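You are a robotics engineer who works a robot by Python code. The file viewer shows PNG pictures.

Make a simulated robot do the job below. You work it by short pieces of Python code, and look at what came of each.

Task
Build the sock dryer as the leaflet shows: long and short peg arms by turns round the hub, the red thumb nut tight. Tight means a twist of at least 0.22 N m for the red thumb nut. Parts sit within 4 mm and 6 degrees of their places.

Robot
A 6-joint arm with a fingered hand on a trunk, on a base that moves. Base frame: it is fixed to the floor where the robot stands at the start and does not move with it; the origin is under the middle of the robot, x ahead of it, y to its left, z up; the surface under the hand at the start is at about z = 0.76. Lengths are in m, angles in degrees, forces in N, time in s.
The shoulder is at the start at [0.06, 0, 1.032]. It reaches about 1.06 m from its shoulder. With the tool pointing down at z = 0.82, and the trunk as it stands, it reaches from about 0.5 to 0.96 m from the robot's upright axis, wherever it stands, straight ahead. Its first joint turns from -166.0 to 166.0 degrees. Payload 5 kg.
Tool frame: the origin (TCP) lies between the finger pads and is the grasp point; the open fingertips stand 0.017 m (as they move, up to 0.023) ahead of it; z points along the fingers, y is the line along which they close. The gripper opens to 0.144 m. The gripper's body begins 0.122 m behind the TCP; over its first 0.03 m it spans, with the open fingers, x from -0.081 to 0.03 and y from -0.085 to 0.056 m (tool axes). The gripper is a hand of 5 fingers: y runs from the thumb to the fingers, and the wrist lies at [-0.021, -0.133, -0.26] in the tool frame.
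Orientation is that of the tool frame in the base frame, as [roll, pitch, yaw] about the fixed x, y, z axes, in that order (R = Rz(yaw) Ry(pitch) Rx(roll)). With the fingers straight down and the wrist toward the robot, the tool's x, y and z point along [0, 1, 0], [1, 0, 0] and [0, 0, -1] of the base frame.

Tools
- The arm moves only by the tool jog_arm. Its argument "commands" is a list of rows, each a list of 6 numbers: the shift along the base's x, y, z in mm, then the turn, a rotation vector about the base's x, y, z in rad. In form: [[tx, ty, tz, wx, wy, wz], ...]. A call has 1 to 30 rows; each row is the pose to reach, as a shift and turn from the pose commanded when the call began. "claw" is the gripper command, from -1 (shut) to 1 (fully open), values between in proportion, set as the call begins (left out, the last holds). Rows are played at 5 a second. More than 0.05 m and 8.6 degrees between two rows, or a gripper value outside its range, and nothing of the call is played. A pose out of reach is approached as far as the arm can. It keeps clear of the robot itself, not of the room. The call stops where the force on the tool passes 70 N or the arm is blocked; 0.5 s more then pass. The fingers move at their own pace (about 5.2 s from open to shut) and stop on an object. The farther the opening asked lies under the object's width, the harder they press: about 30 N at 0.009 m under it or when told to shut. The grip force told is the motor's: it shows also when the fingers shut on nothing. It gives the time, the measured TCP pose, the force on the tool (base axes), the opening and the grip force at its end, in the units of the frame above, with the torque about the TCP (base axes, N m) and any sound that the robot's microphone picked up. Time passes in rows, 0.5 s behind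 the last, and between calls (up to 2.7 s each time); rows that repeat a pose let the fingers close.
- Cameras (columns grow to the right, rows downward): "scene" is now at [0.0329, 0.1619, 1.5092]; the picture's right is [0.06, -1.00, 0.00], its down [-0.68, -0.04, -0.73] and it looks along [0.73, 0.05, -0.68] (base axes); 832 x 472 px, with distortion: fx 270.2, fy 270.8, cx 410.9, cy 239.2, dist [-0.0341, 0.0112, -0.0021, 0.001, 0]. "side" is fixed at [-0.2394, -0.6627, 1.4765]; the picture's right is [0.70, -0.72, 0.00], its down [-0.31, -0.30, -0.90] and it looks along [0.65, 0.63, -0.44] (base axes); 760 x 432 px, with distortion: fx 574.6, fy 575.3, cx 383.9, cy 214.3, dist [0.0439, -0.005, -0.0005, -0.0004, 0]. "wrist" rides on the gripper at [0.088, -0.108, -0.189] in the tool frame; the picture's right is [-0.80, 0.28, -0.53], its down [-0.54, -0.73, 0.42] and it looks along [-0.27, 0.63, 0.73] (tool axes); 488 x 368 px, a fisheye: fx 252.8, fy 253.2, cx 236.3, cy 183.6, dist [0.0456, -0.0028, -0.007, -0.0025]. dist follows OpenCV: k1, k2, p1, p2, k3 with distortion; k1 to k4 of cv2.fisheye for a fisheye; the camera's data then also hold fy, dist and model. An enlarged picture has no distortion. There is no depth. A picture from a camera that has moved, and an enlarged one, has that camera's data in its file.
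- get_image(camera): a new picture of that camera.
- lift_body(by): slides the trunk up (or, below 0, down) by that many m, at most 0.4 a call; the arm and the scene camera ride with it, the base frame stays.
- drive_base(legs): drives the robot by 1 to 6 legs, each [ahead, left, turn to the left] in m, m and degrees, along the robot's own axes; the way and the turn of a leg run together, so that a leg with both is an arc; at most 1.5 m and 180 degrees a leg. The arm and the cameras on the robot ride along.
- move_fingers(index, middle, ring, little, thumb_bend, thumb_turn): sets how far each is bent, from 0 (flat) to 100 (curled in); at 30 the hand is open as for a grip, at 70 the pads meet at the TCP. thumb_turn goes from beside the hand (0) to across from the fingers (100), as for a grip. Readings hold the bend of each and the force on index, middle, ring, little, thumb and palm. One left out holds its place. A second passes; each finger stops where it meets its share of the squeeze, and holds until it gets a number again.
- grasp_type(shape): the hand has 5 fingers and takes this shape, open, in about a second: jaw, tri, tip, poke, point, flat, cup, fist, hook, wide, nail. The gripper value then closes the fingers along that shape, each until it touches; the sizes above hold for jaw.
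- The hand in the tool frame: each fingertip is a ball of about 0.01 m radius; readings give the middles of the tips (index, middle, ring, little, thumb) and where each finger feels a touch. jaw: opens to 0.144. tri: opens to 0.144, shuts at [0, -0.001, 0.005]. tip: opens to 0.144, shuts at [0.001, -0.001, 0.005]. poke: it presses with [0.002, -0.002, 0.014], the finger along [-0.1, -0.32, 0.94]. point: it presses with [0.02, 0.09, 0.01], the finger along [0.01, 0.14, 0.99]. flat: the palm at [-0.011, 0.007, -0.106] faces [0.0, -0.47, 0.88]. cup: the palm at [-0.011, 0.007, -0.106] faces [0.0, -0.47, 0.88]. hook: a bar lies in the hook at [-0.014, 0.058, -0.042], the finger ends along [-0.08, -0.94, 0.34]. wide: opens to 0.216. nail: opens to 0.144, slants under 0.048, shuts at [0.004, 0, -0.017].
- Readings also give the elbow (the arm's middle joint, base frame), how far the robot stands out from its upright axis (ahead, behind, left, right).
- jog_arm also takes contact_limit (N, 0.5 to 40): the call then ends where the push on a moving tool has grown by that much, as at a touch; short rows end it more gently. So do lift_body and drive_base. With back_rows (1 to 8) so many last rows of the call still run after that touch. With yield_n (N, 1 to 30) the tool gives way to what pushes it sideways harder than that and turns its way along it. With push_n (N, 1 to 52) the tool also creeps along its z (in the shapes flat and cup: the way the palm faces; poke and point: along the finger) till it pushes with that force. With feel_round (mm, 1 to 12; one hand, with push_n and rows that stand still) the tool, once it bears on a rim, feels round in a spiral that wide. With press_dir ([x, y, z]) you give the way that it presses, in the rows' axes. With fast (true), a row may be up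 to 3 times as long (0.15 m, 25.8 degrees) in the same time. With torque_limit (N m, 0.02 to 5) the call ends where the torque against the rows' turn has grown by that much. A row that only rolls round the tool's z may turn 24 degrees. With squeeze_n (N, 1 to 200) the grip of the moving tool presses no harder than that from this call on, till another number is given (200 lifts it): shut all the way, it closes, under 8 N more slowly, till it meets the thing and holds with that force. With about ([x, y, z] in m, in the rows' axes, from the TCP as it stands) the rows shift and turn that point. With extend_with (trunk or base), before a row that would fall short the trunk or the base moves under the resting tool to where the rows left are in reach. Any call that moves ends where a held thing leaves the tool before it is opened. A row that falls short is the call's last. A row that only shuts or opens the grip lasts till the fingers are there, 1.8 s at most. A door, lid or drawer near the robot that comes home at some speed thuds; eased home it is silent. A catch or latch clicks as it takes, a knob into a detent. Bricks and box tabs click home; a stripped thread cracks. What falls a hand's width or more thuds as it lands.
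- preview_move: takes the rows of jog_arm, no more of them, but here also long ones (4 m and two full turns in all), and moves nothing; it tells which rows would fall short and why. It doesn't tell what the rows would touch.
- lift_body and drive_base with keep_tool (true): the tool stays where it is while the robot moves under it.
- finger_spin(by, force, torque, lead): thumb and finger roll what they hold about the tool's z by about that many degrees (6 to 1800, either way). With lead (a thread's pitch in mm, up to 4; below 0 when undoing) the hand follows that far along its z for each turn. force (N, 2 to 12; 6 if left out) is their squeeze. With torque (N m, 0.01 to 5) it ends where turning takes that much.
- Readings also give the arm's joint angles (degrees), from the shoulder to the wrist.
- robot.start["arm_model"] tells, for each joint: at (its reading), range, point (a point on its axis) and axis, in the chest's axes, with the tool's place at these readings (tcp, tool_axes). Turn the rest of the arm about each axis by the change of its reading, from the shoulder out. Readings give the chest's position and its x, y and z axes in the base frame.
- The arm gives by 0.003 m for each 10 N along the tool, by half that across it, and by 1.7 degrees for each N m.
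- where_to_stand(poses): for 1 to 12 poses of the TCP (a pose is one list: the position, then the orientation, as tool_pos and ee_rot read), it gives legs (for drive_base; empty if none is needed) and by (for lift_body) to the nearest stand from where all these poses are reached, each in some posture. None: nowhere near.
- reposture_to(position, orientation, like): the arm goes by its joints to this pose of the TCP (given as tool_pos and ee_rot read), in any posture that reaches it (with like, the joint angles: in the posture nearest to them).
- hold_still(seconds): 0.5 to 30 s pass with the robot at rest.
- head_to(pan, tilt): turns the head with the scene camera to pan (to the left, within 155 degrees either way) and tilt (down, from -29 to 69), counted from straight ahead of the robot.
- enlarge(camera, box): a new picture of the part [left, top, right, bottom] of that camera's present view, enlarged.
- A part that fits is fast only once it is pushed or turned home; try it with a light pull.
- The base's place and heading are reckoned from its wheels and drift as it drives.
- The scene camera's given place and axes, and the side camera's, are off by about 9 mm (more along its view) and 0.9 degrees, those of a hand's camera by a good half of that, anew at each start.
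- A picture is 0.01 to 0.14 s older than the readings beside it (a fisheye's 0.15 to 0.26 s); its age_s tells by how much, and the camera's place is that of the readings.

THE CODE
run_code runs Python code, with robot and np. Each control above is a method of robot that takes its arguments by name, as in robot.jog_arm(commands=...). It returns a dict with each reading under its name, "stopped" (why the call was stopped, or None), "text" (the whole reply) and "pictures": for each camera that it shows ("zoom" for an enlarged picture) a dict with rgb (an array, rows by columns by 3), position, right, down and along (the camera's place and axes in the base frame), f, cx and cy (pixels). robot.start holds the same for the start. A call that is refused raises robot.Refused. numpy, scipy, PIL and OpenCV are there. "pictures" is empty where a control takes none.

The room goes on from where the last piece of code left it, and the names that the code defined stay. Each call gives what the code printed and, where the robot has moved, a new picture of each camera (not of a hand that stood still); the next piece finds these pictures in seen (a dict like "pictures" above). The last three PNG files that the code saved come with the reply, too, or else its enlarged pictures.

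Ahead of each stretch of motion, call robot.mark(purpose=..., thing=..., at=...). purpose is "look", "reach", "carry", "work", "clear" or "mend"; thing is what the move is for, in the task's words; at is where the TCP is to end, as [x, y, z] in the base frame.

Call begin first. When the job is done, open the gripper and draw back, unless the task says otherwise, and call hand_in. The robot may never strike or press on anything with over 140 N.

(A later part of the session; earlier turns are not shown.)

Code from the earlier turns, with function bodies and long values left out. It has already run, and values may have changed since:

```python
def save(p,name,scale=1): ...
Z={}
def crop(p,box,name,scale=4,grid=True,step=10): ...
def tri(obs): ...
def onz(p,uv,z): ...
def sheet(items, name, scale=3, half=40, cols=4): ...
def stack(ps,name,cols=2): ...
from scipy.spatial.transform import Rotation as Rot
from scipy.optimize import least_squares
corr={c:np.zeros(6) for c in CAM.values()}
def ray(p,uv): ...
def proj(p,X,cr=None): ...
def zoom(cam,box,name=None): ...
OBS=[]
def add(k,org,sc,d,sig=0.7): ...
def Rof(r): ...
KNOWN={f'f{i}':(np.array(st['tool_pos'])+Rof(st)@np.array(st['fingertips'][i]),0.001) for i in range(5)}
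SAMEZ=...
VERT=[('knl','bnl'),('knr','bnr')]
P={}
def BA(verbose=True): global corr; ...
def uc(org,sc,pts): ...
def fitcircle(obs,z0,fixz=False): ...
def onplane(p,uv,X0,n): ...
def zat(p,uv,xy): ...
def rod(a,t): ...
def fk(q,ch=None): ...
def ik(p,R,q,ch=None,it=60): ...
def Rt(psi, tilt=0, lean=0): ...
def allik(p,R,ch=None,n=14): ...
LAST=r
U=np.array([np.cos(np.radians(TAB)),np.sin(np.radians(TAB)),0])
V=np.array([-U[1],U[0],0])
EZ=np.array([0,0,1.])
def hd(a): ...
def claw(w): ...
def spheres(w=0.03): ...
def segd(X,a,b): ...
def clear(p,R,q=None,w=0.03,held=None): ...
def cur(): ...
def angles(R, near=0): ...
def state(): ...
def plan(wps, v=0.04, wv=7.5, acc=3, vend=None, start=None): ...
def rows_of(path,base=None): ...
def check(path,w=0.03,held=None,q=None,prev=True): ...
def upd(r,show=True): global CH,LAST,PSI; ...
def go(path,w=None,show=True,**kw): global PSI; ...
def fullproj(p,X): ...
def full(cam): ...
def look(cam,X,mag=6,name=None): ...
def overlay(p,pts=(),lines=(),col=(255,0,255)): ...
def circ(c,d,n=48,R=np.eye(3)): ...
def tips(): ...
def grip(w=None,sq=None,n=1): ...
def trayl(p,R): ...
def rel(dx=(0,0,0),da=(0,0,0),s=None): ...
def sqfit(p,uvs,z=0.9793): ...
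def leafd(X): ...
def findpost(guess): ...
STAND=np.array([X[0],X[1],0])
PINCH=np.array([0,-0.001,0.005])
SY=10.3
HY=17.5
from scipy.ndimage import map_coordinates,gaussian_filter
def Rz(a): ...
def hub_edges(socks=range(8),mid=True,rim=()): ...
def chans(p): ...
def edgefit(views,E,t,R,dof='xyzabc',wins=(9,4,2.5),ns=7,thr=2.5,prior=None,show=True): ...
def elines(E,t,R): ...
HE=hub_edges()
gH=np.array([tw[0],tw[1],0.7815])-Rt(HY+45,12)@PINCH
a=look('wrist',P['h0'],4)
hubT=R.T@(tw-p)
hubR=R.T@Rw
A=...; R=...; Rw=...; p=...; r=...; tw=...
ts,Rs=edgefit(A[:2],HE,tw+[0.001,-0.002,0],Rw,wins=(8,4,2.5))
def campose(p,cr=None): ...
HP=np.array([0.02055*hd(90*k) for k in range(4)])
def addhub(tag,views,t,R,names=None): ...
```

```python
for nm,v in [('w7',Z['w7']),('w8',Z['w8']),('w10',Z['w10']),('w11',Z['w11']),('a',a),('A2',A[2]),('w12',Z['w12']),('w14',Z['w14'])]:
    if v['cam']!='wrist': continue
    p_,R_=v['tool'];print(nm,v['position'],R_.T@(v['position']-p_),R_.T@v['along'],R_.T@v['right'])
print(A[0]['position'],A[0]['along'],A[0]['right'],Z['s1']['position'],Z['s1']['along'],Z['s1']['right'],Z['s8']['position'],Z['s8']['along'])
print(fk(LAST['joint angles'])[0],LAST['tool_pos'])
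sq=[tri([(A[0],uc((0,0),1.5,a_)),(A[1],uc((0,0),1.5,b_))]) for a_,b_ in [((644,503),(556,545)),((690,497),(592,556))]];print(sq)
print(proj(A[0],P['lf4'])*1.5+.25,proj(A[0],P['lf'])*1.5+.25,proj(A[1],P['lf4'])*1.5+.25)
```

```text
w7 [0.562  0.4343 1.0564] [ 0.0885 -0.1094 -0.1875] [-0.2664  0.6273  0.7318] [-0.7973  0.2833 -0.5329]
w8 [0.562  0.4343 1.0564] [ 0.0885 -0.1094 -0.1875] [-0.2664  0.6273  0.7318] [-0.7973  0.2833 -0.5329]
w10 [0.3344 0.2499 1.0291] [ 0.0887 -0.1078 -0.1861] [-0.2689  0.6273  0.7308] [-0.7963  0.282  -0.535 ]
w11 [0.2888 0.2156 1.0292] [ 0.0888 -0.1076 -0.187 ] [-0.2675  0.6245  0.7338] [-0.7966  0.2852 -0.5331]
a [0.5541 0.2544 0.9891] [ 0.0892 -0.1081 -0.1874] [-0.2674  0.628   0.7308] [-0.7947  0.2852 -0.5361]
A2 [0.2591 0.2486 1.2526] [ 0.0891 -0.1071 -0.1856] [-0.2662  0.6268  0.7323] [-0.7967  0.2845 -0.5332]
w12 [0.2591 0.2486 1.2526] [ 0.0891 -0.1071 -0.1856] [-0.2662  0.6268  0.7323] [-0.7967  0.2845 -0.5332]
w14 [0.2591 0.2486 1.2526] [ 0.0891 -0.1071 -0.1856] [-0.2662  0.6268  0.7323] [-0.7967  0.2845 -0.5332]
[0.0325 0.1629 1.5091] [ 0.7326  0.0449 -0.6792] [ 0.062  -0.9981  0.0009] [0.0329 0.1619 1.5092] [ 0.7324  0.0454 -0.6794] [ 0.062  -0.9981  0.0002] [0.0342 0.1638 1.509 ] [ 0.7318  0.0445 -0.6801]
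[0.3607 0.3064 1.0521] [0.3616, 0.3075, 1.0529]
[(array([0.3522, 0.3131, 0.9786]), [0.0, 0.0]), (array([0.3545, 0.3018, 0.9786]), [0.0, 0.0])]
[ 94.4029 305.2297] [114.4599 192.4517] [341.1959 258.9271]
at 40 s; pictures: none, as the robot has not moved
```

```python
add('w12',(0,0),1,dict(wash=(227.5,331),nut=(265,163.5)),1.5)
add('w13',(-488,0),1,dict(lf4=(661,252)),1.5)
add('w14',(-976,0),1,dict(kfl=(1213,224),knl=(1141,279),r1=(1233,314)),1.5)
def BA(verbose=True):
    names=sorted({o[0] for o in OBS});ix={n:i for i,n in enumerate(names)}
    for n in names:
        if n not in P:
            ob=[(o[1],o[2]) for o in OBS if o[0]==n]
            P[n]=KNOWN[n][0] if n in KNOWN else (tri(ob)[0] if len({id(a) for a,b in ob})>1 else onz(*ob[0],0.78))
    for o in OBS:
        if 'grp' in o[1]: corr.setdefault(o[1]['grp'],np.zeros(6))
    cams=list(corr);N=6*len(cams);groups={}
    for o in OBS: groups.setdefault(id(o[1]),[]).append(o)
    G=[(g[0][1],np.array([ix[o[0]] for o in g]),np.array([o[2] for o in g]),np.array([o[3] for o in g])) for g in groups.values()]
    def res(x):
        cr={c:x[6*i:6*i+6] for i,c in enumerate(cams)};X=x[N:].reshape(-1,3);r=[]
        for p,ii,uv,sg in G: r.append(((proj(p,X[ii],cr)-uv)/sg[:,None]).ravel())
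        for c in cams:
            if c[0]=='G': r.append(cr[c]/np.array([.002,.002,.002,.001,.001,.001]))
            else: r.append(cr[c]/((0.55 if c=='wrist' else 1)*np.array([0.01,0.01,0.01,0.005,0.005,0.008])))
        for n,(v,s) in KNOWN.items(): r.append((X[ix[n]]-v)/(2*s))
        for g in SAMEZ:
            z=np.array([X[ix[n],2] for n in g]);r.append((z-z.mean())/0.0002)
        for a,b in VERT: r.append((X[ix[a],:2]-X[ix[b],:2])/0.0002)
        return np.concatenate(r)
    x0=np.concatenate([corr[c] for c in cams]+[P[n] for n in names])
    s=least_squares(res,x0,x_scale=0.001,loss='soft_l1',f_scale=2)
    sd=np.sqrt(np.diag(np.linalg.inv(s.jac.T@s.jac)))
    for i,c in enumerate(cams): corr[c]=s.x[6*i:6*i+6];print(c,np.degrees(corr[c][:3]).round(2),(corr[c][3:]*1000).round(1),'sd',np.degrees(sd[6*i:6*i+3]).round(2),(sd[6*i+3:6*i+6]*1000).round(1))
    for n in names: P[n]=s.x[N+3*ix[n]:N+3+3*ix[n]]
    print('cost',s.cost,len(s.fun),len(x0))
    for n in verbose: print(n,P[n],[(o[1]['cam'][:2],*(proj(o[1],P[n])-o[2]).round(1).tolist()) for o in OBS if o[0]==n])
corr_old=dict(corr);P_old=dict(P)
BA(['h0','post','wash','nut','hubA0','r1','r8','lf4','f0','g0','bnl'])
ts,Rs=edgefit(A[:2],HE,np.mean([P[f'hubA{k}'] for k in range(4)],0),Rs,wins=(4,2.5))
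sq=[tri([(A[0],uc((0,0),1.5,a_)),(A[1],uc((0,0),1.5,b_))])[0] for a_,b_ in [((644,503),(556,545)),((690,497),(592,556))]]
c=(sq[0]+sq[1])/2+0.0059*hd(SY);print('square',c,'hub',ts,'d',c-ts)
```

```text
scene [0.41 1.07 0.44] [ 1.9  0.9 -6.4] sd [0.11 0.13 0.09] [1.9 1.7 1.6]
side [-0.61  0.19 -0.17] [-1.9  2.7 -2.8] sd [0.1  0.1  0.09] [2.2 2.3 2.7]
wrist [-0.67  0.01  0.1 ] [ 0.5  1.  -0.4] sd [0.13 0.12 0.11] [1.1 1.2 1.3]
G0 [-0.01  0.03 -0.  ] [0.6 0.2 0.1] sd [0.09 0.1  0.09] [0.9 0.9 0.7]
G1 [ 0.   -0.01  0.01] [ 0.3  0.7 -0.3] sd [0.1  0.11 0.1 ] [0.8 0.9 0.8]
G2 [-0.01  0.02 -0.05] [-0.  -1.8  0.2] sd [0.09 0.09 0.09] [0.8 1.  0.8]
cost 21.177007785491902 367 186
h0 [0.6442 0.3277 0.7923] [('sc', 0.1, 0.1), ('si', -0.0, 0.1), ('wr', -0.1, -0.0), ('wr', 0.0, -0.5), ('sc', 0.2, 0.2)]
post [0.3944 0.3379 1.0188] [('sc', 0.1, 0.3), ('si', 0.3, -0.2), ('sc', -0.2, -0.0)]
wash [0.5947 0.6095 0.7742] [('wr', -0.1, -0.2), ('wr', 0.2, 0.1), ('si', 0.3, -0.3), ('wr', -1.2, 0.0)]
nut [0.6513 0.7143 0.7802] [('wr', 0.1, 0.2), ('sc', -1.5, -0.5), ('sc', 1.5, 1.4), ('wr', 1.3, -0.8)]
hubA0 [0.3789 0.311  1.0558] [('sc', 0.0, -0.1), ('si', 0.0, -0.0), ('wr', -0.1, -0.0)]
r1 [0.5114 0.1405 0.8351] [('sc', -0.5, 0.1), ('si', -0.0, -0.2), ('wr', 0.4, 0.5), ('wr', 0.3, 0.2)]
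r8 [ 0.5595 -0.1489  0.8352] [('si', 0.1, 0.0), ('wr', -0.2, -0.0)]
lf4 [0.3901 0.4637 0.9988] [('sc', 0.1, -0.4), ('si', -0.3, 0.2), ('wr', -0.1, 0.0)]
f0 [ 0.6126 -0.0715  0.9863] [('si', -0.5, 1.2), ('wr', 1.3, -0.2)]
g0 [0.6978 0.4974 0.8449] [('sc', -0.3, -0.4), ('si', 0.4, 0.5)]
bnl [0.4843 0.1607 0.7613] [('sc', 0.1, -0.2)]
 fit n [249, 130] inl 371 med 0.22 t [0.3587 0.3074 1.0558] rpy [ 0.03  0.01 10.21]
square [0.358  0.3092 0.979 ] hub [0.3587 0.3074 1.0558] d [-0.0006  0.0018 -0.0768]
at 40 s; pictures: none, as the robot has not moved
```

```python
STAND=np.array([c[0],c[1],0]);d=c-ts;d[2]=0
z0=state()[2]
r=go(plan([rel(d-0.004*EZ),rel(d-0.080*EZ)],v=0.005,acc=2),contact_limit=5)
p,R=cur();t=ts+d+(p[2]-z0)*EZ;print('hub top',t)
A=[look(c_,t,m) for c_,m in [('scene',6),('side',6),('wrist',3.5)]]
ts,Rs=edgefit(A[:2],hub_edges(mid=False),t,Rs,wins=(7,3,2.5))
stack([overlay(a,[],elines(HE,ts,Rs)) for a in A],'a.png',2)
```

```text
t 44.4 stop stopped in row 18: the force on the tool changed by as much as was asked; the commanded pose now lies on the row's line, as far along as the tool got pose [ 0.3602  0.3099  0.979  54.9    11.6     0.    ] F [-0.4, 0.6, 0.0] T [-0.04, 0.05, -0.01] w 0.0532 gf 20.7 ff [18.9, 0.0, 0.1, 0.0, 18.7, 0.0] q [-28.8, -15.7, 0.0, 133.0, 28.7, 45.4, -60.8] touch: [[-0.0009, 0.0292, 0.0051], None, None, None, [0.0001, -0.0307, 0.0043]] joints allow a turn about the tool's z of: [10.0, -90.0] stopped in row 18: the force on the tool changed by as much as was asked; the commanded pose now lies on the row's line, as far along as the tool got
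hub top [0.358  0.3092 0.9819]
 fit n [216, 117] inl 330 med 0.18 t [0.3583 0.3087 0.9825] rpy [0.03 0.1  9.81]
at 44 s; pictures: scene, wrist, side, a.png
```

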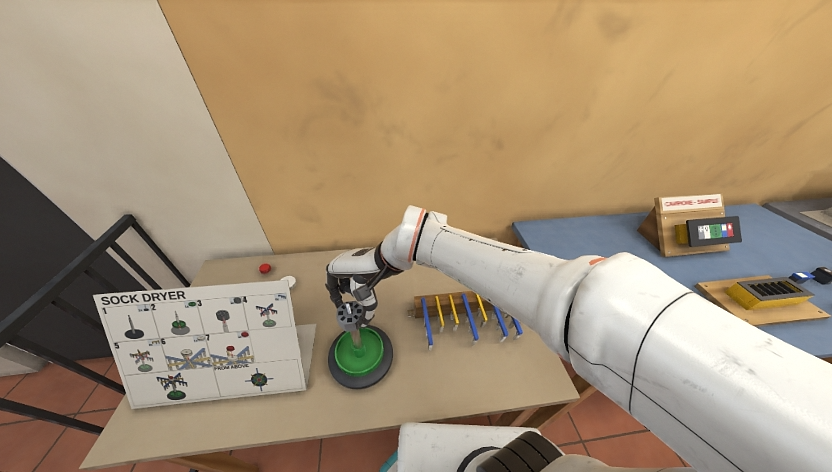

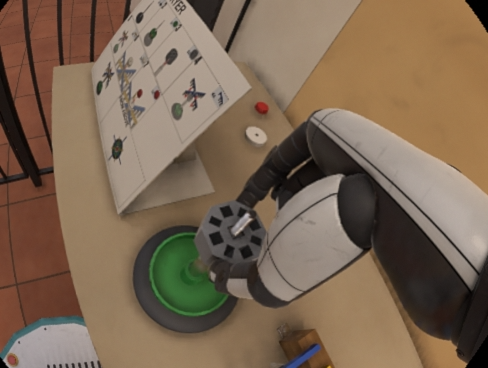

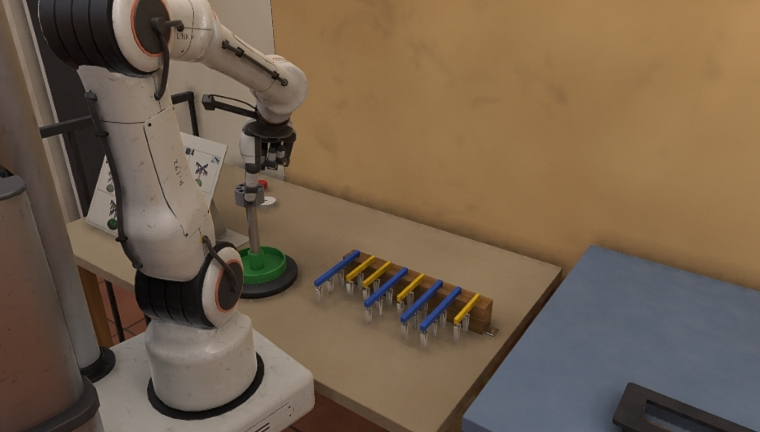

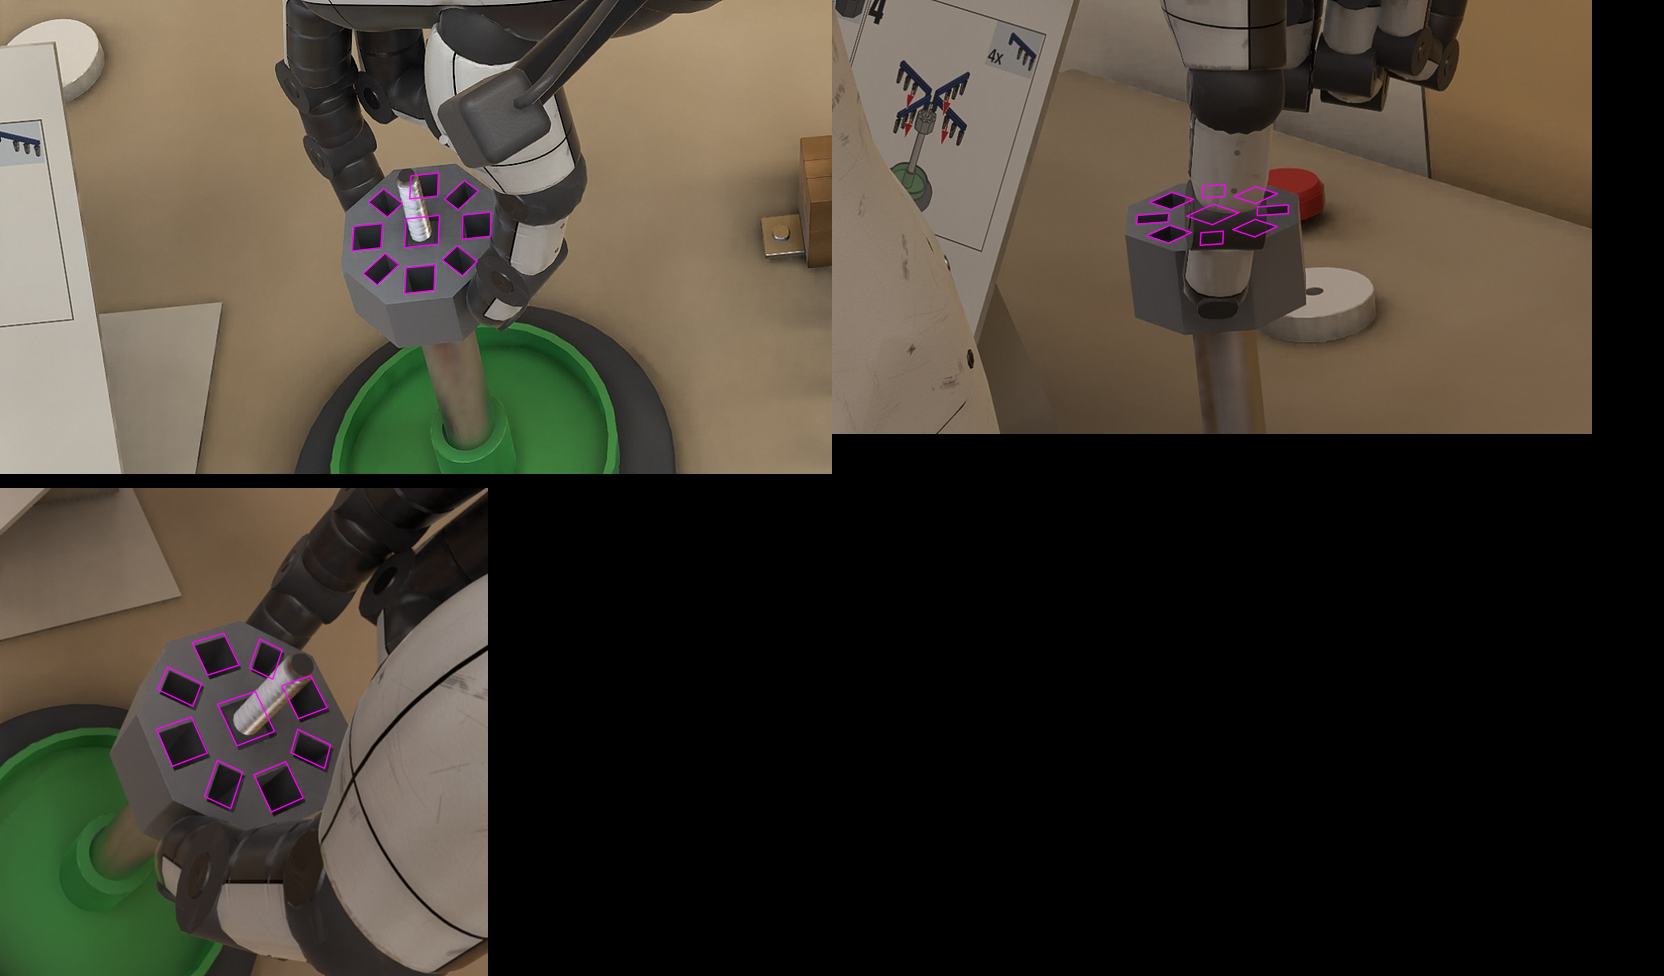

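```python
STAND=np.array([0.3582,0.3089,0]);HUBZ=0.981
LEN={i:np.linalg.norm(P[f'r{i}']-P[f't{i}']) for i in range(1,9)};print(LEN)
for i in range(1,9):
    dv=P[f't{i}']-P[f'r{i}'];print(i,P[f'r{i}'],np.degrees(np.arctan2(dv[1],dv[0])).round(2),np.degrees(np.arcsin(dv[2]/LEN[i])).round(2))
def armgrasp(i,dist):
    dv=P[f't{i}']-P[f'r{i}'];dv/=np.linalg.norm(dv)
    return P[f'r{i}']+dv*(0.005+dist)-0.0055*EZ-Rt(-80.5)@PINCH
g=armgrasp(1,0.035)
path=plan([rel([0.002,-0.002,0.05]),[0.44,0.22,1.03,5,4,0],[*(g[:2]+[0,0.005]),0.93,-70,0,0],[*(g+0.035*EZ),-80.5,0,0]])
check(path,0.08);print(g)
```

```text
{1: np.float64(0.1433484410498131), 2: np.float64(0.09378958327480415), 3: np.float64(0.09354871902162117), 4: np.float64(0.14361653556896725), 5: np.float64(0.09430706824644745), 6: np.float64(0.14387986186909205), 7: np.float64(0.14393185219015092), 8: np.float64(0.09379904790020915)}
1 [0.5114 0.1405 0.8351] -170.42 -2.15
2 [0.5184 0.0988 0.8351] -170.5 -2.21
3 [0.5251 0.0575 0.8352] -170.49 -2.21
4 [0.5319 0.0161 0.8351] -170.44 -1.89
5 [ 0.5392 -0.0251  0.8352] -170.46 -1.68
6 [ 0.5459 -0.0664  0.8351] -170.41 -2.01
7 [ 0.5527 -0.1077  0.8351] -170.44 -1.89
8 [ 0.5595 -0.1489  0.8352] -170.47 -2.18
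rows 22 clear {'post': (4, 0), 'leaf': (77, 0), 'table': (91, 21), 'wall': (229, 21)} qend [-35.  13.   0. 118. -59.  84. 110.] max joint step 14.6
every row is in reach
fingertips at the last pose, as now bent (base frame): [[0.478, 0.097, 0.862], [0.46, 0.132, 0.95], [0.437, 0.133, 0.96], [0.42, 0.131, 0.967], [0.466, 0.17, 0.863]]
[0.4722 0.1328 0.8331]
at 44 s; pictures: scene, wrist, side
```

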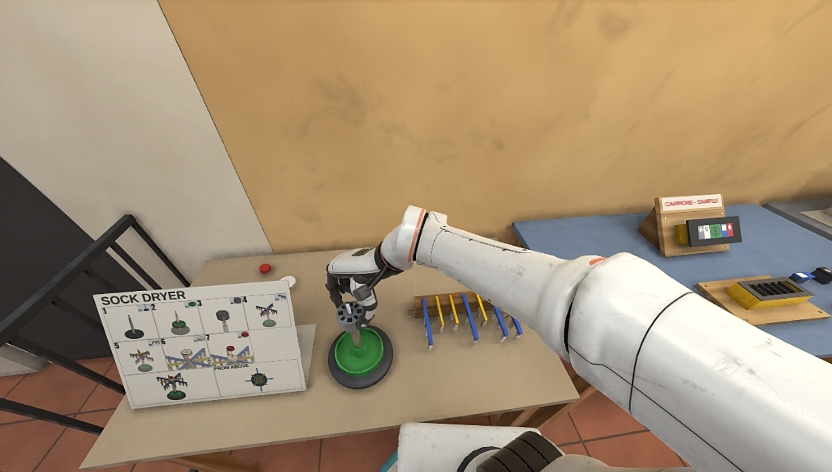

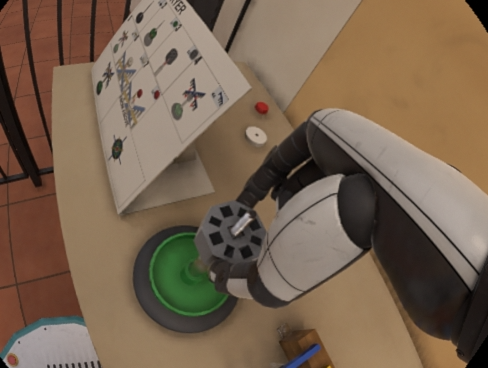

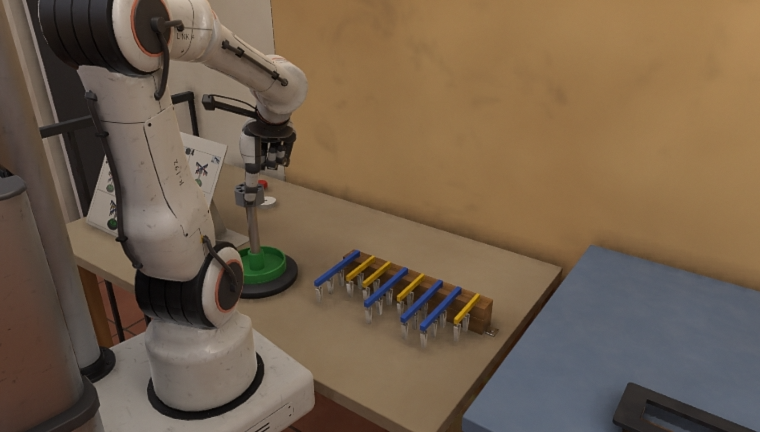

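```python
_clear=clear
def clear(p,R,q=None,w=0.03,held=None):
    d=_clear(p,R,q,w,held);S=spheres(w) if held is None else np.vstack([spheres(w),held]);X=p+S[:,:3]@R.T
    rr=np.maximum(np.linalg.norm(X[:,:2]-STAND[:2],axis=1)-0.031,0);zz=np.maximum(np.abs(X[:,2]-0.965)-0.016,0)
    d['hub']=(np.hypot(rr,zz)-S[:,3]).min();return d
qg,ok=ik(g,Rt(-80.5),np.array([-35,13,0,118,-59,84,110.]));cl=clear(g,Rt(-80.5),qg,0.022);print(cl)
assert min(cl.values())>0.02
robot.mark(purpose='clear',thing='hub',at=rel([0.003,-0.003,0.06])[:3].round(4).tolist())
r=go(np.array([rel(-0.001*EZ)]*3),w=0.076)
assert max(r['finger forces'])<1
r=go(plan([rel([0.005,-0.004,0.06])],v=0.025,acc=2))
robot.mark(purpose='reach',thing='long peg arm',at=g.round(4).tolist())
path=plan([[0.44,0.22,1.04,5,4,0],[*(g[:2]+[0,0.005]),0.93,-70,0,0],[*(g+0.03*EZ),-80.5,0,0]])
check(path,0.06,prev=False)
r=go(path,w=0.022);print(path[-1],r['fingertips'])
tp=tips()
A=[look(c_,g+0.02*EZ,m) for c_,m in [('scene',6),('side',6),('wrist',3)]]
stack([overlay(a,[tp[0],tp[4],P['r1'],P['r2'],g+Rt(-80.5)@PINCH+0.0055*EZ]) for a in A],'a.png',2)
```

```text
{'post': np.float64(0.052156070965056575), 'leaf': np.float64(0.15034708023548693), 'table': np.float64(0.056140683499671384), 'wall': np.float64(0.229438657086265), 'hub': np.float64(0.0548575315873351)}
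t 45.5 stop None pose [ 0.3609  0.3092  0.9768 54.9    11.6     0.    ] F [-1.2, 0.4, -0.7] T [0.03, -0.01, 0.02] w 0.0705 gf 0.1 ff [0.1, 0.0, 0.0, 0.0, 0.1, 0.1] q [-28.8, -15.6, 0.0, 133.2, 29.0, 45.2, -61.0] mean force: [0.17, 0.1, 0.9] joints allow a turn about the tool's z of: [10.0, -90.0]
t 46.7 stop None pose [ 0.3643  0.3052  1.0379 54.9    11.6    -0.1   ] F [0.1, 0.1, 1.1] T [0.0, -0.03, -0.03] w 0.0755 gf 0.2 ff [0.0, 0.1, 0.0, 0.0, 0.1, 0.0] q [-27.9, -18.6, 0.0, 126.9, 20.6, 54.4, -56.3] joints allow a turn about the tool's z of: [250.0, -90.0]
rows 21 clear {'post': (25, 0), 'leaf': (101, 0), 'table': (86, 20), 'wall': (229, 20), 'hub': (42, 0)} qend [-35.  13.   0. 118. -59.  84. 110.] max joint step 14.1
t 51.5 stop None pose [  0.4731   0.1332   0.8618 -80.5     -0.3      0.2   ] F [0.4, 0.1, 0.3] T [0.02, -0.01, -0.01] w 0.021 gf 0.1 ff [0.0, 0.0, 0.1, 0.0, 0.1, 0.0] q [-34.9, 13.5, 0.0, 118.2, -58.9, 83.3, 110.0] joints allow a turn about the tool's z of: [120.0, -80.0]
[  0.4722   0.1328   0.8631 -80.5      0.       0.    ] [[0.0014, 0.0217, 0.0047], [-0.0118, -0.0056, -0.0669], [-0.035, -0.01, -0.0787], [-0.0521, -0.0125, -0.0889], [0.0003, -0.0227, 0.0049]]
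at 51 s; pictures: scene, wrist, side, a.png
```

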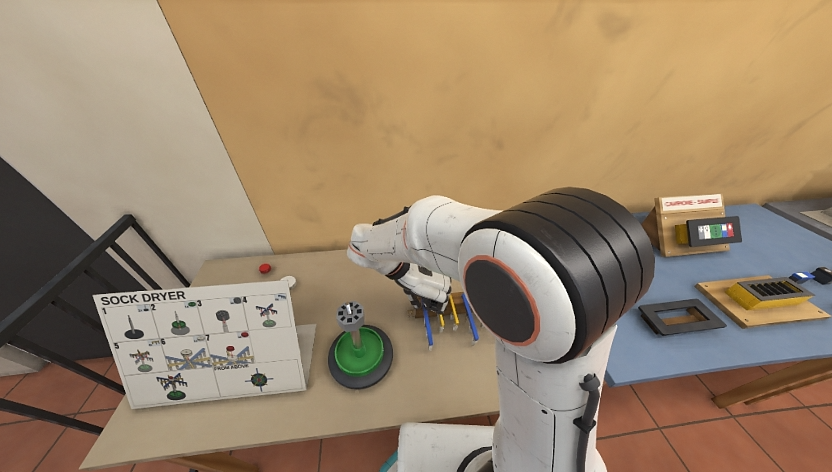

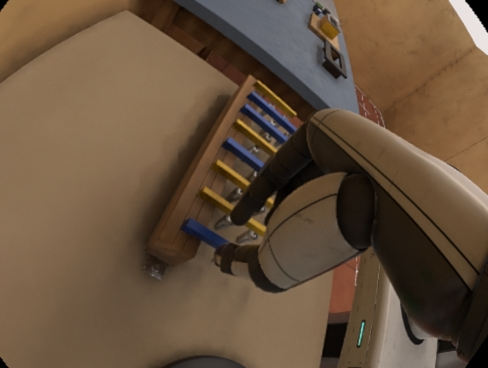

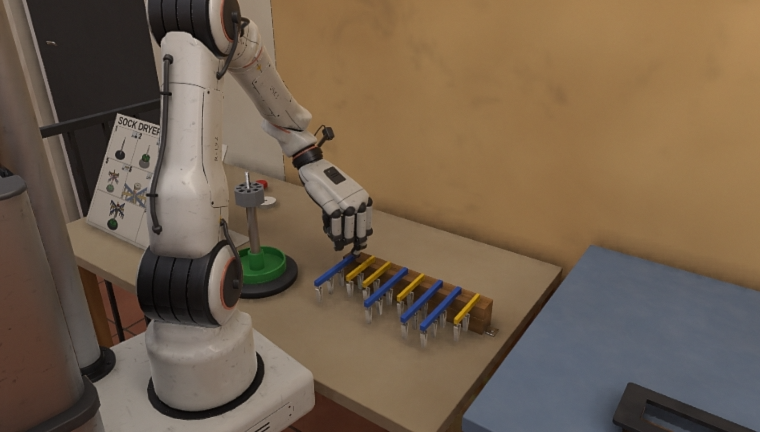

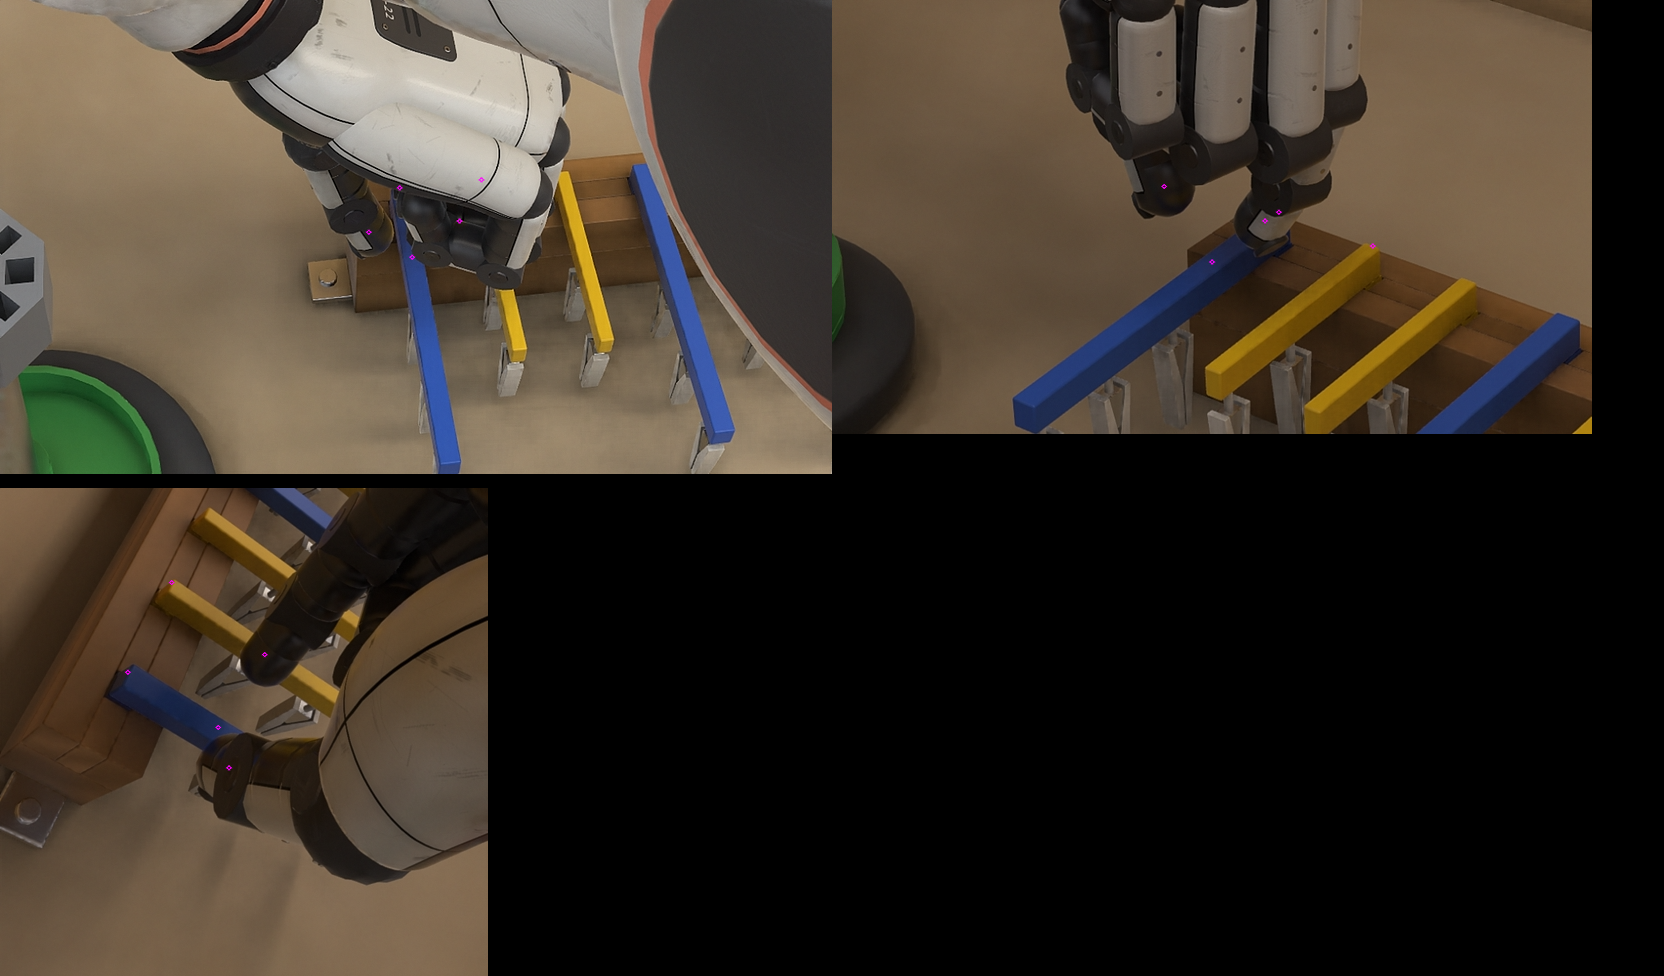

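```python
RC=np.array([[-0.7963,0.2840,-0.5341],[0,0,0],[-0.2675,0.6265,0.7321]]);RC[1]=np.cross(RC[2],RC[0]);u_,_,vt=np.linalg.svd(RC.T);RC=u_@vt
def toolcam(v):
    campose(v);R=v['_R']@RC.T;return np.array(v['position'])-R@np.array([0.088,-0.108,-0.189])+v.get('shift',0),R
ARM={'L':dict(w=0.010,L=0.144,ch='blue'),'S':dict(w=0.007,L=0.094,ch='yellow')};BH=0.011;TD=0.037
def arm_edges(kind,v,t,R,tang=True,xmax=1):
    m=ARM[kind];w=m['w']/2;L=m['L']
    prof=[(0,0),(L,0),(L,-BH),(0.010,-BH),(0.010,-TD),(0,-TD)] if tang else [(0,0),(L,0),(L,-BH),(0,-BH)]
    o=R.T@(campose(v)[0]-t);n=len(prof);E=[];pt=lambda i,y:np.array([prof[i%n][0],y,prof[i%n][1]])
    N=[]
    for i in range(n):
        d=pt(i+1,0)-pt(i,0);d/=np.linalg.norm(d);N.append(np.array([-d[2],0,d[0]]))
    F=[(o-pt(i,0))@N[i]>0 for i in range(n)]
    for i in range(n):
        for sg in (1,-1):
            if F[i]!=(sg*o[1]-w>0):
                a,b=pt(i,sg*w),pt(i+1,sg*w);inn=-(N[i]+[0,sg,0]);E.append((a+inn*0.00015,b+inn*0.00015,(a+b)/2+0.003*inn,m['ch']))
        if F[i]!=F[i-1] and not(tang and i==3):
            a,b=pt(i,w),pt(i,-w);inn=-(N[i]+N[i-1]);E.append((a+inn*0.00015,b+inn*0.00015,(a+b)/2+0.003*inn,m['ch']))
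    out=[]
    for a,b,c,k in E:
        if min(a[0],b[0])>xmax: continue
        a=a.copy();b=b.copy();c=c.copy();a[0]=min(a[0],xmax);b[0]=min(b[0],xmax);out.append((a,b,c,k))
    return out
KIND={1:'L',2:'S',3:'S',4:'L',5:'S',6:'L',7:'L',8:'S'}
def rackpose(i):
    dv=P[f't{i}']-P[f'r{i}'];dv/=np.linalg.norm(dv);y=np.cross(EZ,dv);y/=np.linalg.norm(y);return P[f'r{i}'].copy(),np.stack([dv,y,np.cross(dv,y)],1)
def rackdelta(i,dist,v=None):
    t,R=rackpose(i);v=v or look('wrist',t+R@[0.018,0,0],4)
    t2,_=edgefit([v],arm_edges(KIND[i],v,t,R,False,0.04),t,R,'xy')
    p,Rtool=toolcam(v);d=t2+R@np.array([0.005+dist,0,-0.0052])-(p+Rtool@PINCH)
    print(' seen-known',((t2-t)*1000).round(1),'toolcam-read',((p-cur()[0])*1000).round(1),'delta',(d*1000).round(1))
    return d,v,t2,R
d,v,t2,R2=rackdelta(1,0.035,A[2])
s=state();da=np.array([-80.5,0,0])-s[3:]
r=go(plan([rel(d*[1,1,0.3],da),rel(d,da)],v=0.005,acc=1),contact_limit=4)
d,v,t2,R2=rackdelta(1,0.035)
p,R=toolcam(v);tp=p+np.array(LAST['fingertips'])@R.T
A=[look(c_,g,m) for c_,m in [('scene',6),('side',6)]]+[v]
stack([overlay(a,[tp[0],tp[4]],elines(arm_edges('L',a,t2,R2,False),t2,R2)) for a in A],'a.png',2)
```

```text
fit n [32] inl 30 med 0.17 t [0.5108 0.1414 0.8351] rpy [   0.      2.15 -170.42]
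 seen-known [-0.6  0.9  0. ] toolcam-read [-0.5 -0.5 -2.1] delta [ -0.8   1.  -26.3]
t 53.0 stop None pose [  0.4728   0.1327   0.8344 -80.5      0.       0.    ] F [-0.5, 0.0, 0.3] T [0.0, -0.01, 0.0] w 0.021 gf 0.2 ff [0.0, 0.0, 0.1, 0.0, 0.1, 0.0] q [-35.2, 16.0, 0.0, 119.3, -58.5, 79.4, 114.2] joints allow a turn about the tool's z of: [120.0, -90.0]
 fit n [13] inl 9 med 0.3 t [0.5119 0.1476 0.8351] rpy [   0.      2.15 -170.42]
 seen-known [0.5 7.2 0. ] toolcam-read [-1.3  1.7 -1.6] delta [1.4 5.6 0.6]
at 53 s; pictures: scene, wrist, side, a.png
```

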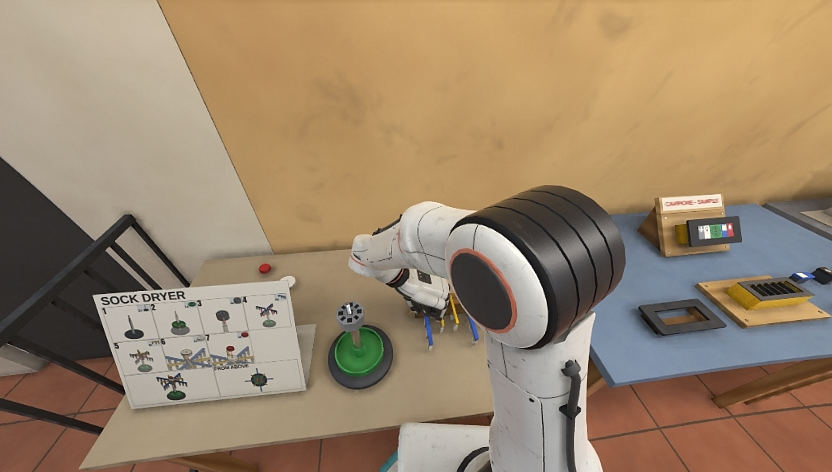

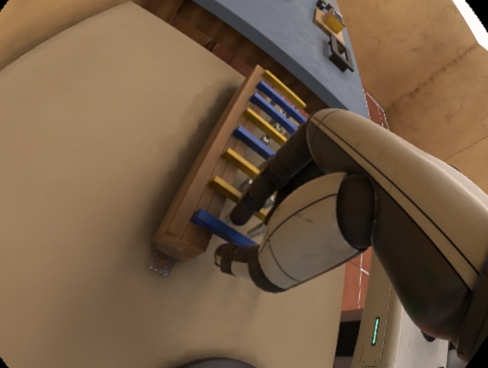

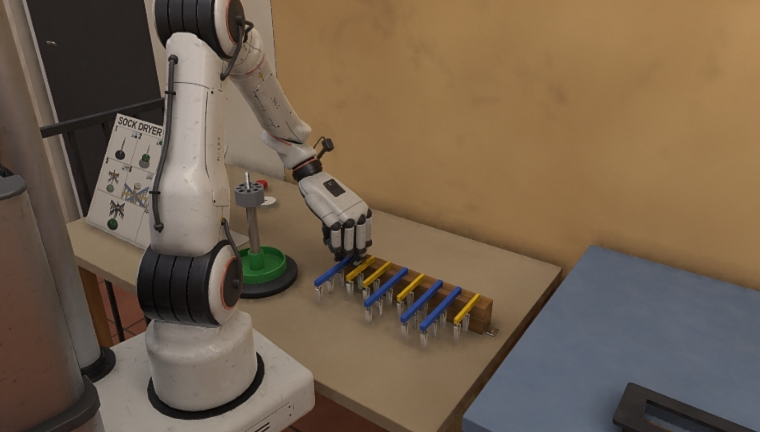

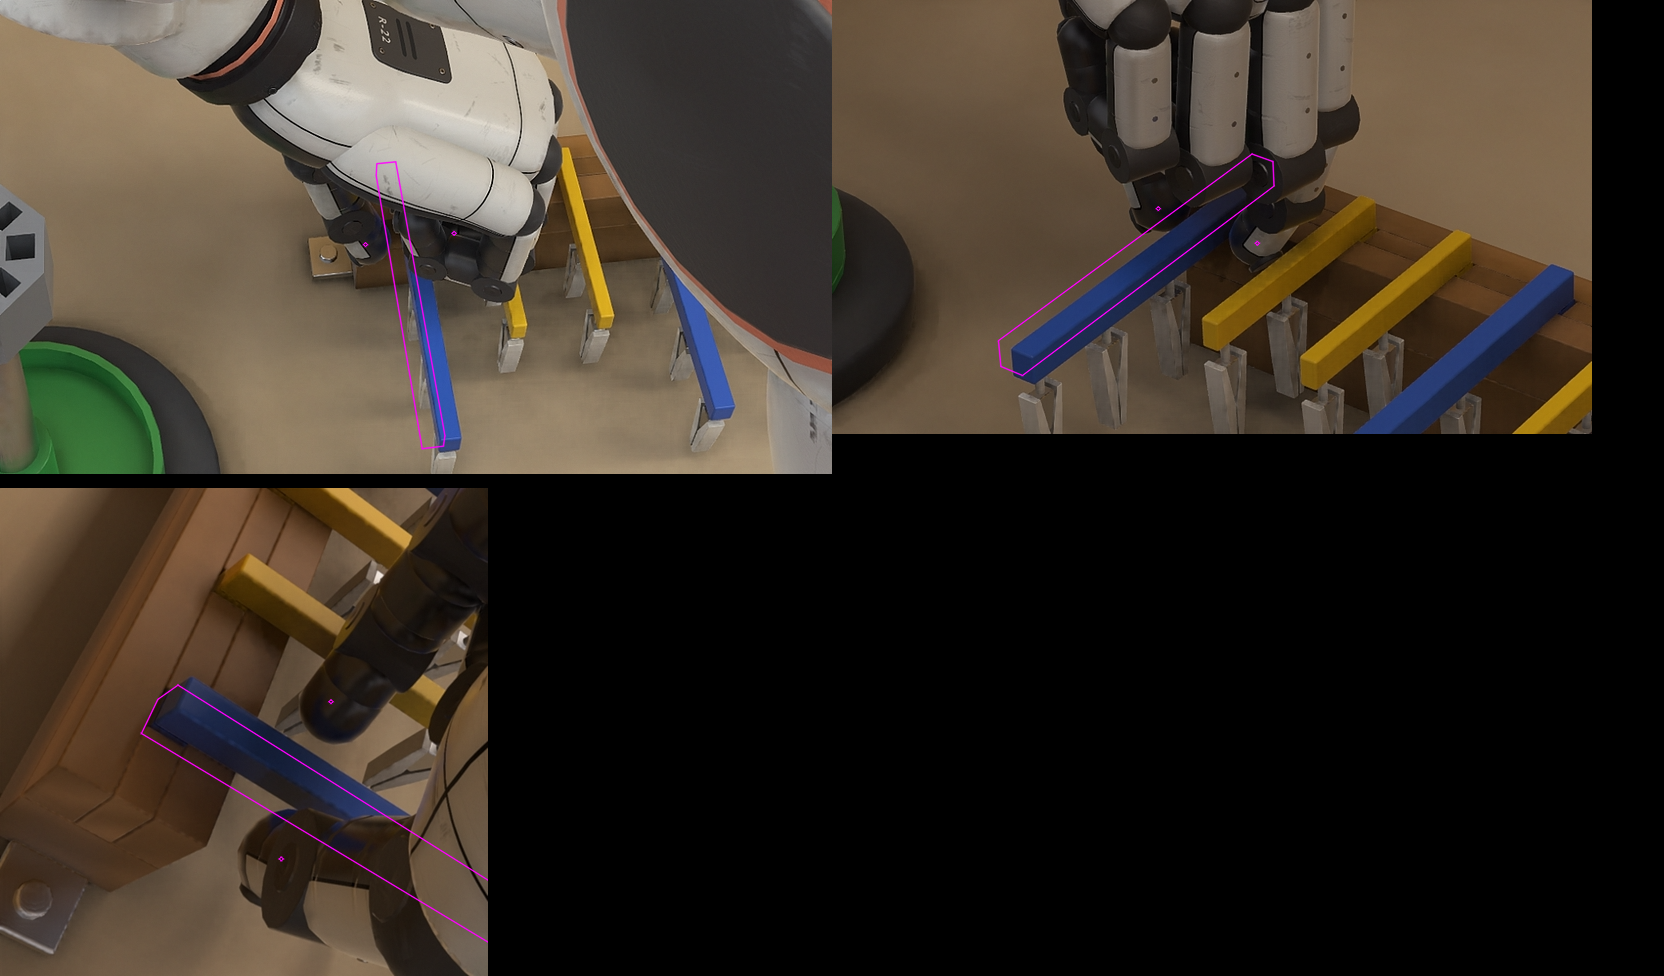

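```python
def chans(p):
    if '_ch2' not in p:
        f=gaussian_filter(p['rgb'].astype(float),(0.7,0.7,0));s=f.sum(2)+30
        p['_ch2']={'dark':-f.mean(2),'light':f.mean(2),'blue':np.clip(200*(f[...,2]-f[...,0])/s,-30,30),'yellow':np.clip(300*(0.5*(f[...,0]+f[...,1])-f[...,2])/s,45,105),'red':np.clip(200*(f[...,0]-1.6*f[...,1])/s,-20,25),'f':f}
    return p['_ch2']
def rackdelta(i,dist,v=None):
    t,R=rackpose(i);v=v or look('wrist',t+R@[0.018,0,0],4)
    t2,_=edgefit([v],arm_edges(KIND[i],v,t,R,False,0.04),t,R,'xy',wins=(20,9,4,2.5),thr=4)
    p,Rtool=toolcam(v);d=t2+R@np.array([0.005+dist,0,-0.0052])-(p+Rtool@PINCH)
    print(' seen-known',((t2-t)*1000).round(1),'toolcam-read',((p-cur()[0])*1000).round(1),'delta',(d*1000).round(1))
    return d,v,t2,R
d,v,t2,R2=rackdelta(1,0.035,v)
save(overlay(v,[tp[0],tp[4]],elines(arm_edges('L',v,t2,R2,False),t2,R2)),'a.png',2)
t3,R3=rackpose(1);t3,R3=edgefit(A[:2],{i:arm_edges('L',A[i],t3,R3,False) for i in range(2)},t3,R3,thr=4)
```

```text
fit n [28] inl 19 med 0.55 t [0.5092 0.1432 0.8351] rpy [   0.      2.15 -170.42]
 seen-known [-2.3  2.7  0. ] toolcam-read [-1.3  1.7 -1.6] delta [-1.4  1.2  0.6]
 fit n [78, 91] inl 151 med 0.38 t [0.5107 0.1401 0.8352] rpy [  -0.48    1.91 -170.31]
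at 53 s; pictures: a.png
```

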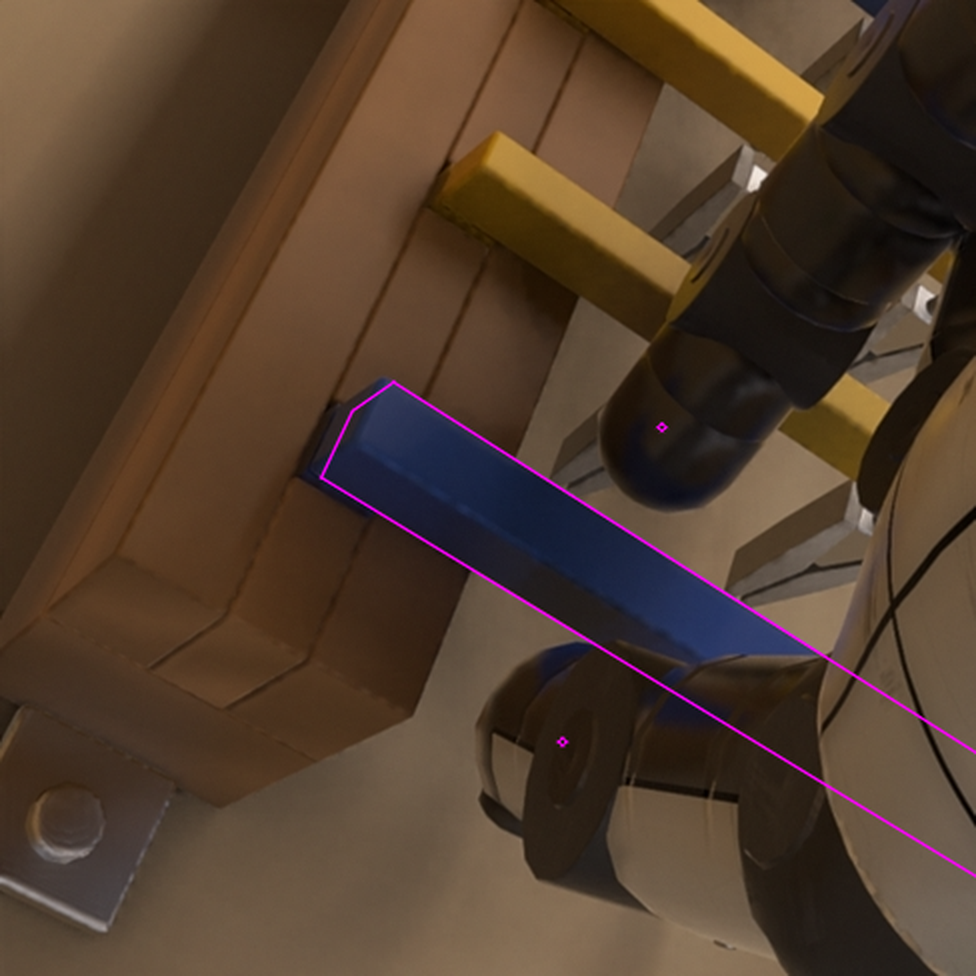

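```python
r=upd(robot.jog_arm(commands=[[*(0.8*V).tolist(),0,0,0]]*5,claw=-1,squeeze_n=15));print(r['fingertips'])
v1=look('wrist',t2+R2@[0.018,0,0],4)
robot.mark(purpose='carry',thing='long peg arm',at=(STAND+0.0555*hd(-80.2)+0.993*EZ).round(4).tolist())
if min(r['finger forces'][0],r['finger forces'][4])>6:
    r=go(plan([rel(R2[:,2]*0.035)],v=0.005,acc=1),contact_limit=6)
p,R=cur()
A=[look(c_,p-0.01*EZ+o_*U,m) for c_,m,o_ in [('scene',6,-0.02),('side',6,-0.02),('wrist',4,0.02)]]
stack(A+[v1],'a.png',2)
```

```text
t 55.3 stop None pose [  0.4735   0.1346   0.8355 -80.6      0.       0.    ] F [-0.4, -0.4, -0.2] T [-0.01, 0.04, -0.05] w 0.0095 gf 14.6 ff [12.8, 0.0, 0.0, 0.0, 12.4, 0.0] q [-35.2, 16.1, 0.0, 119.1, -58.5, 79.6, 114.1] mean force: [-0.16, -0.61, -0.32] touch: [[0.0014, 0.005, 0.0056], None, None, None, [-0.0003, -0.004, 0.0026]] joints allow a turn about the tool's z of: [120.0, -90.0]
[[0.0007, 0.0131, 0.0053], [-0.0121, -0.0044, -0.0834], [-0.0356, -0.0068, -0.0925], [-0.0519, -0.0079, -0.0996], [0.0, -0.0126, 0.0028]]
t 57.1 stop None pose [  0.4728   0.1349   0.8705 -80.5      0.1      0.    ] F [-1.7, -0.5, -0.1] T [0.0, -0.02, 0.01] w 0.0096 gf 14.9 ff [12.6, 0.1, 0.1, 0.0, 12.5, 0.0] q [-35.4, 12.2, 0.0, 118.3, -59.3, 84.4, 109.5] touch: [[0.0022, 0.0051, 0.005], None, None, None, [0.0013, -0.0044, 0.0034]] joints allow a turn about the tool's z of: [120.0, -80.0]
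at 57 s; pictures: scene, wrist, side, a.png
```

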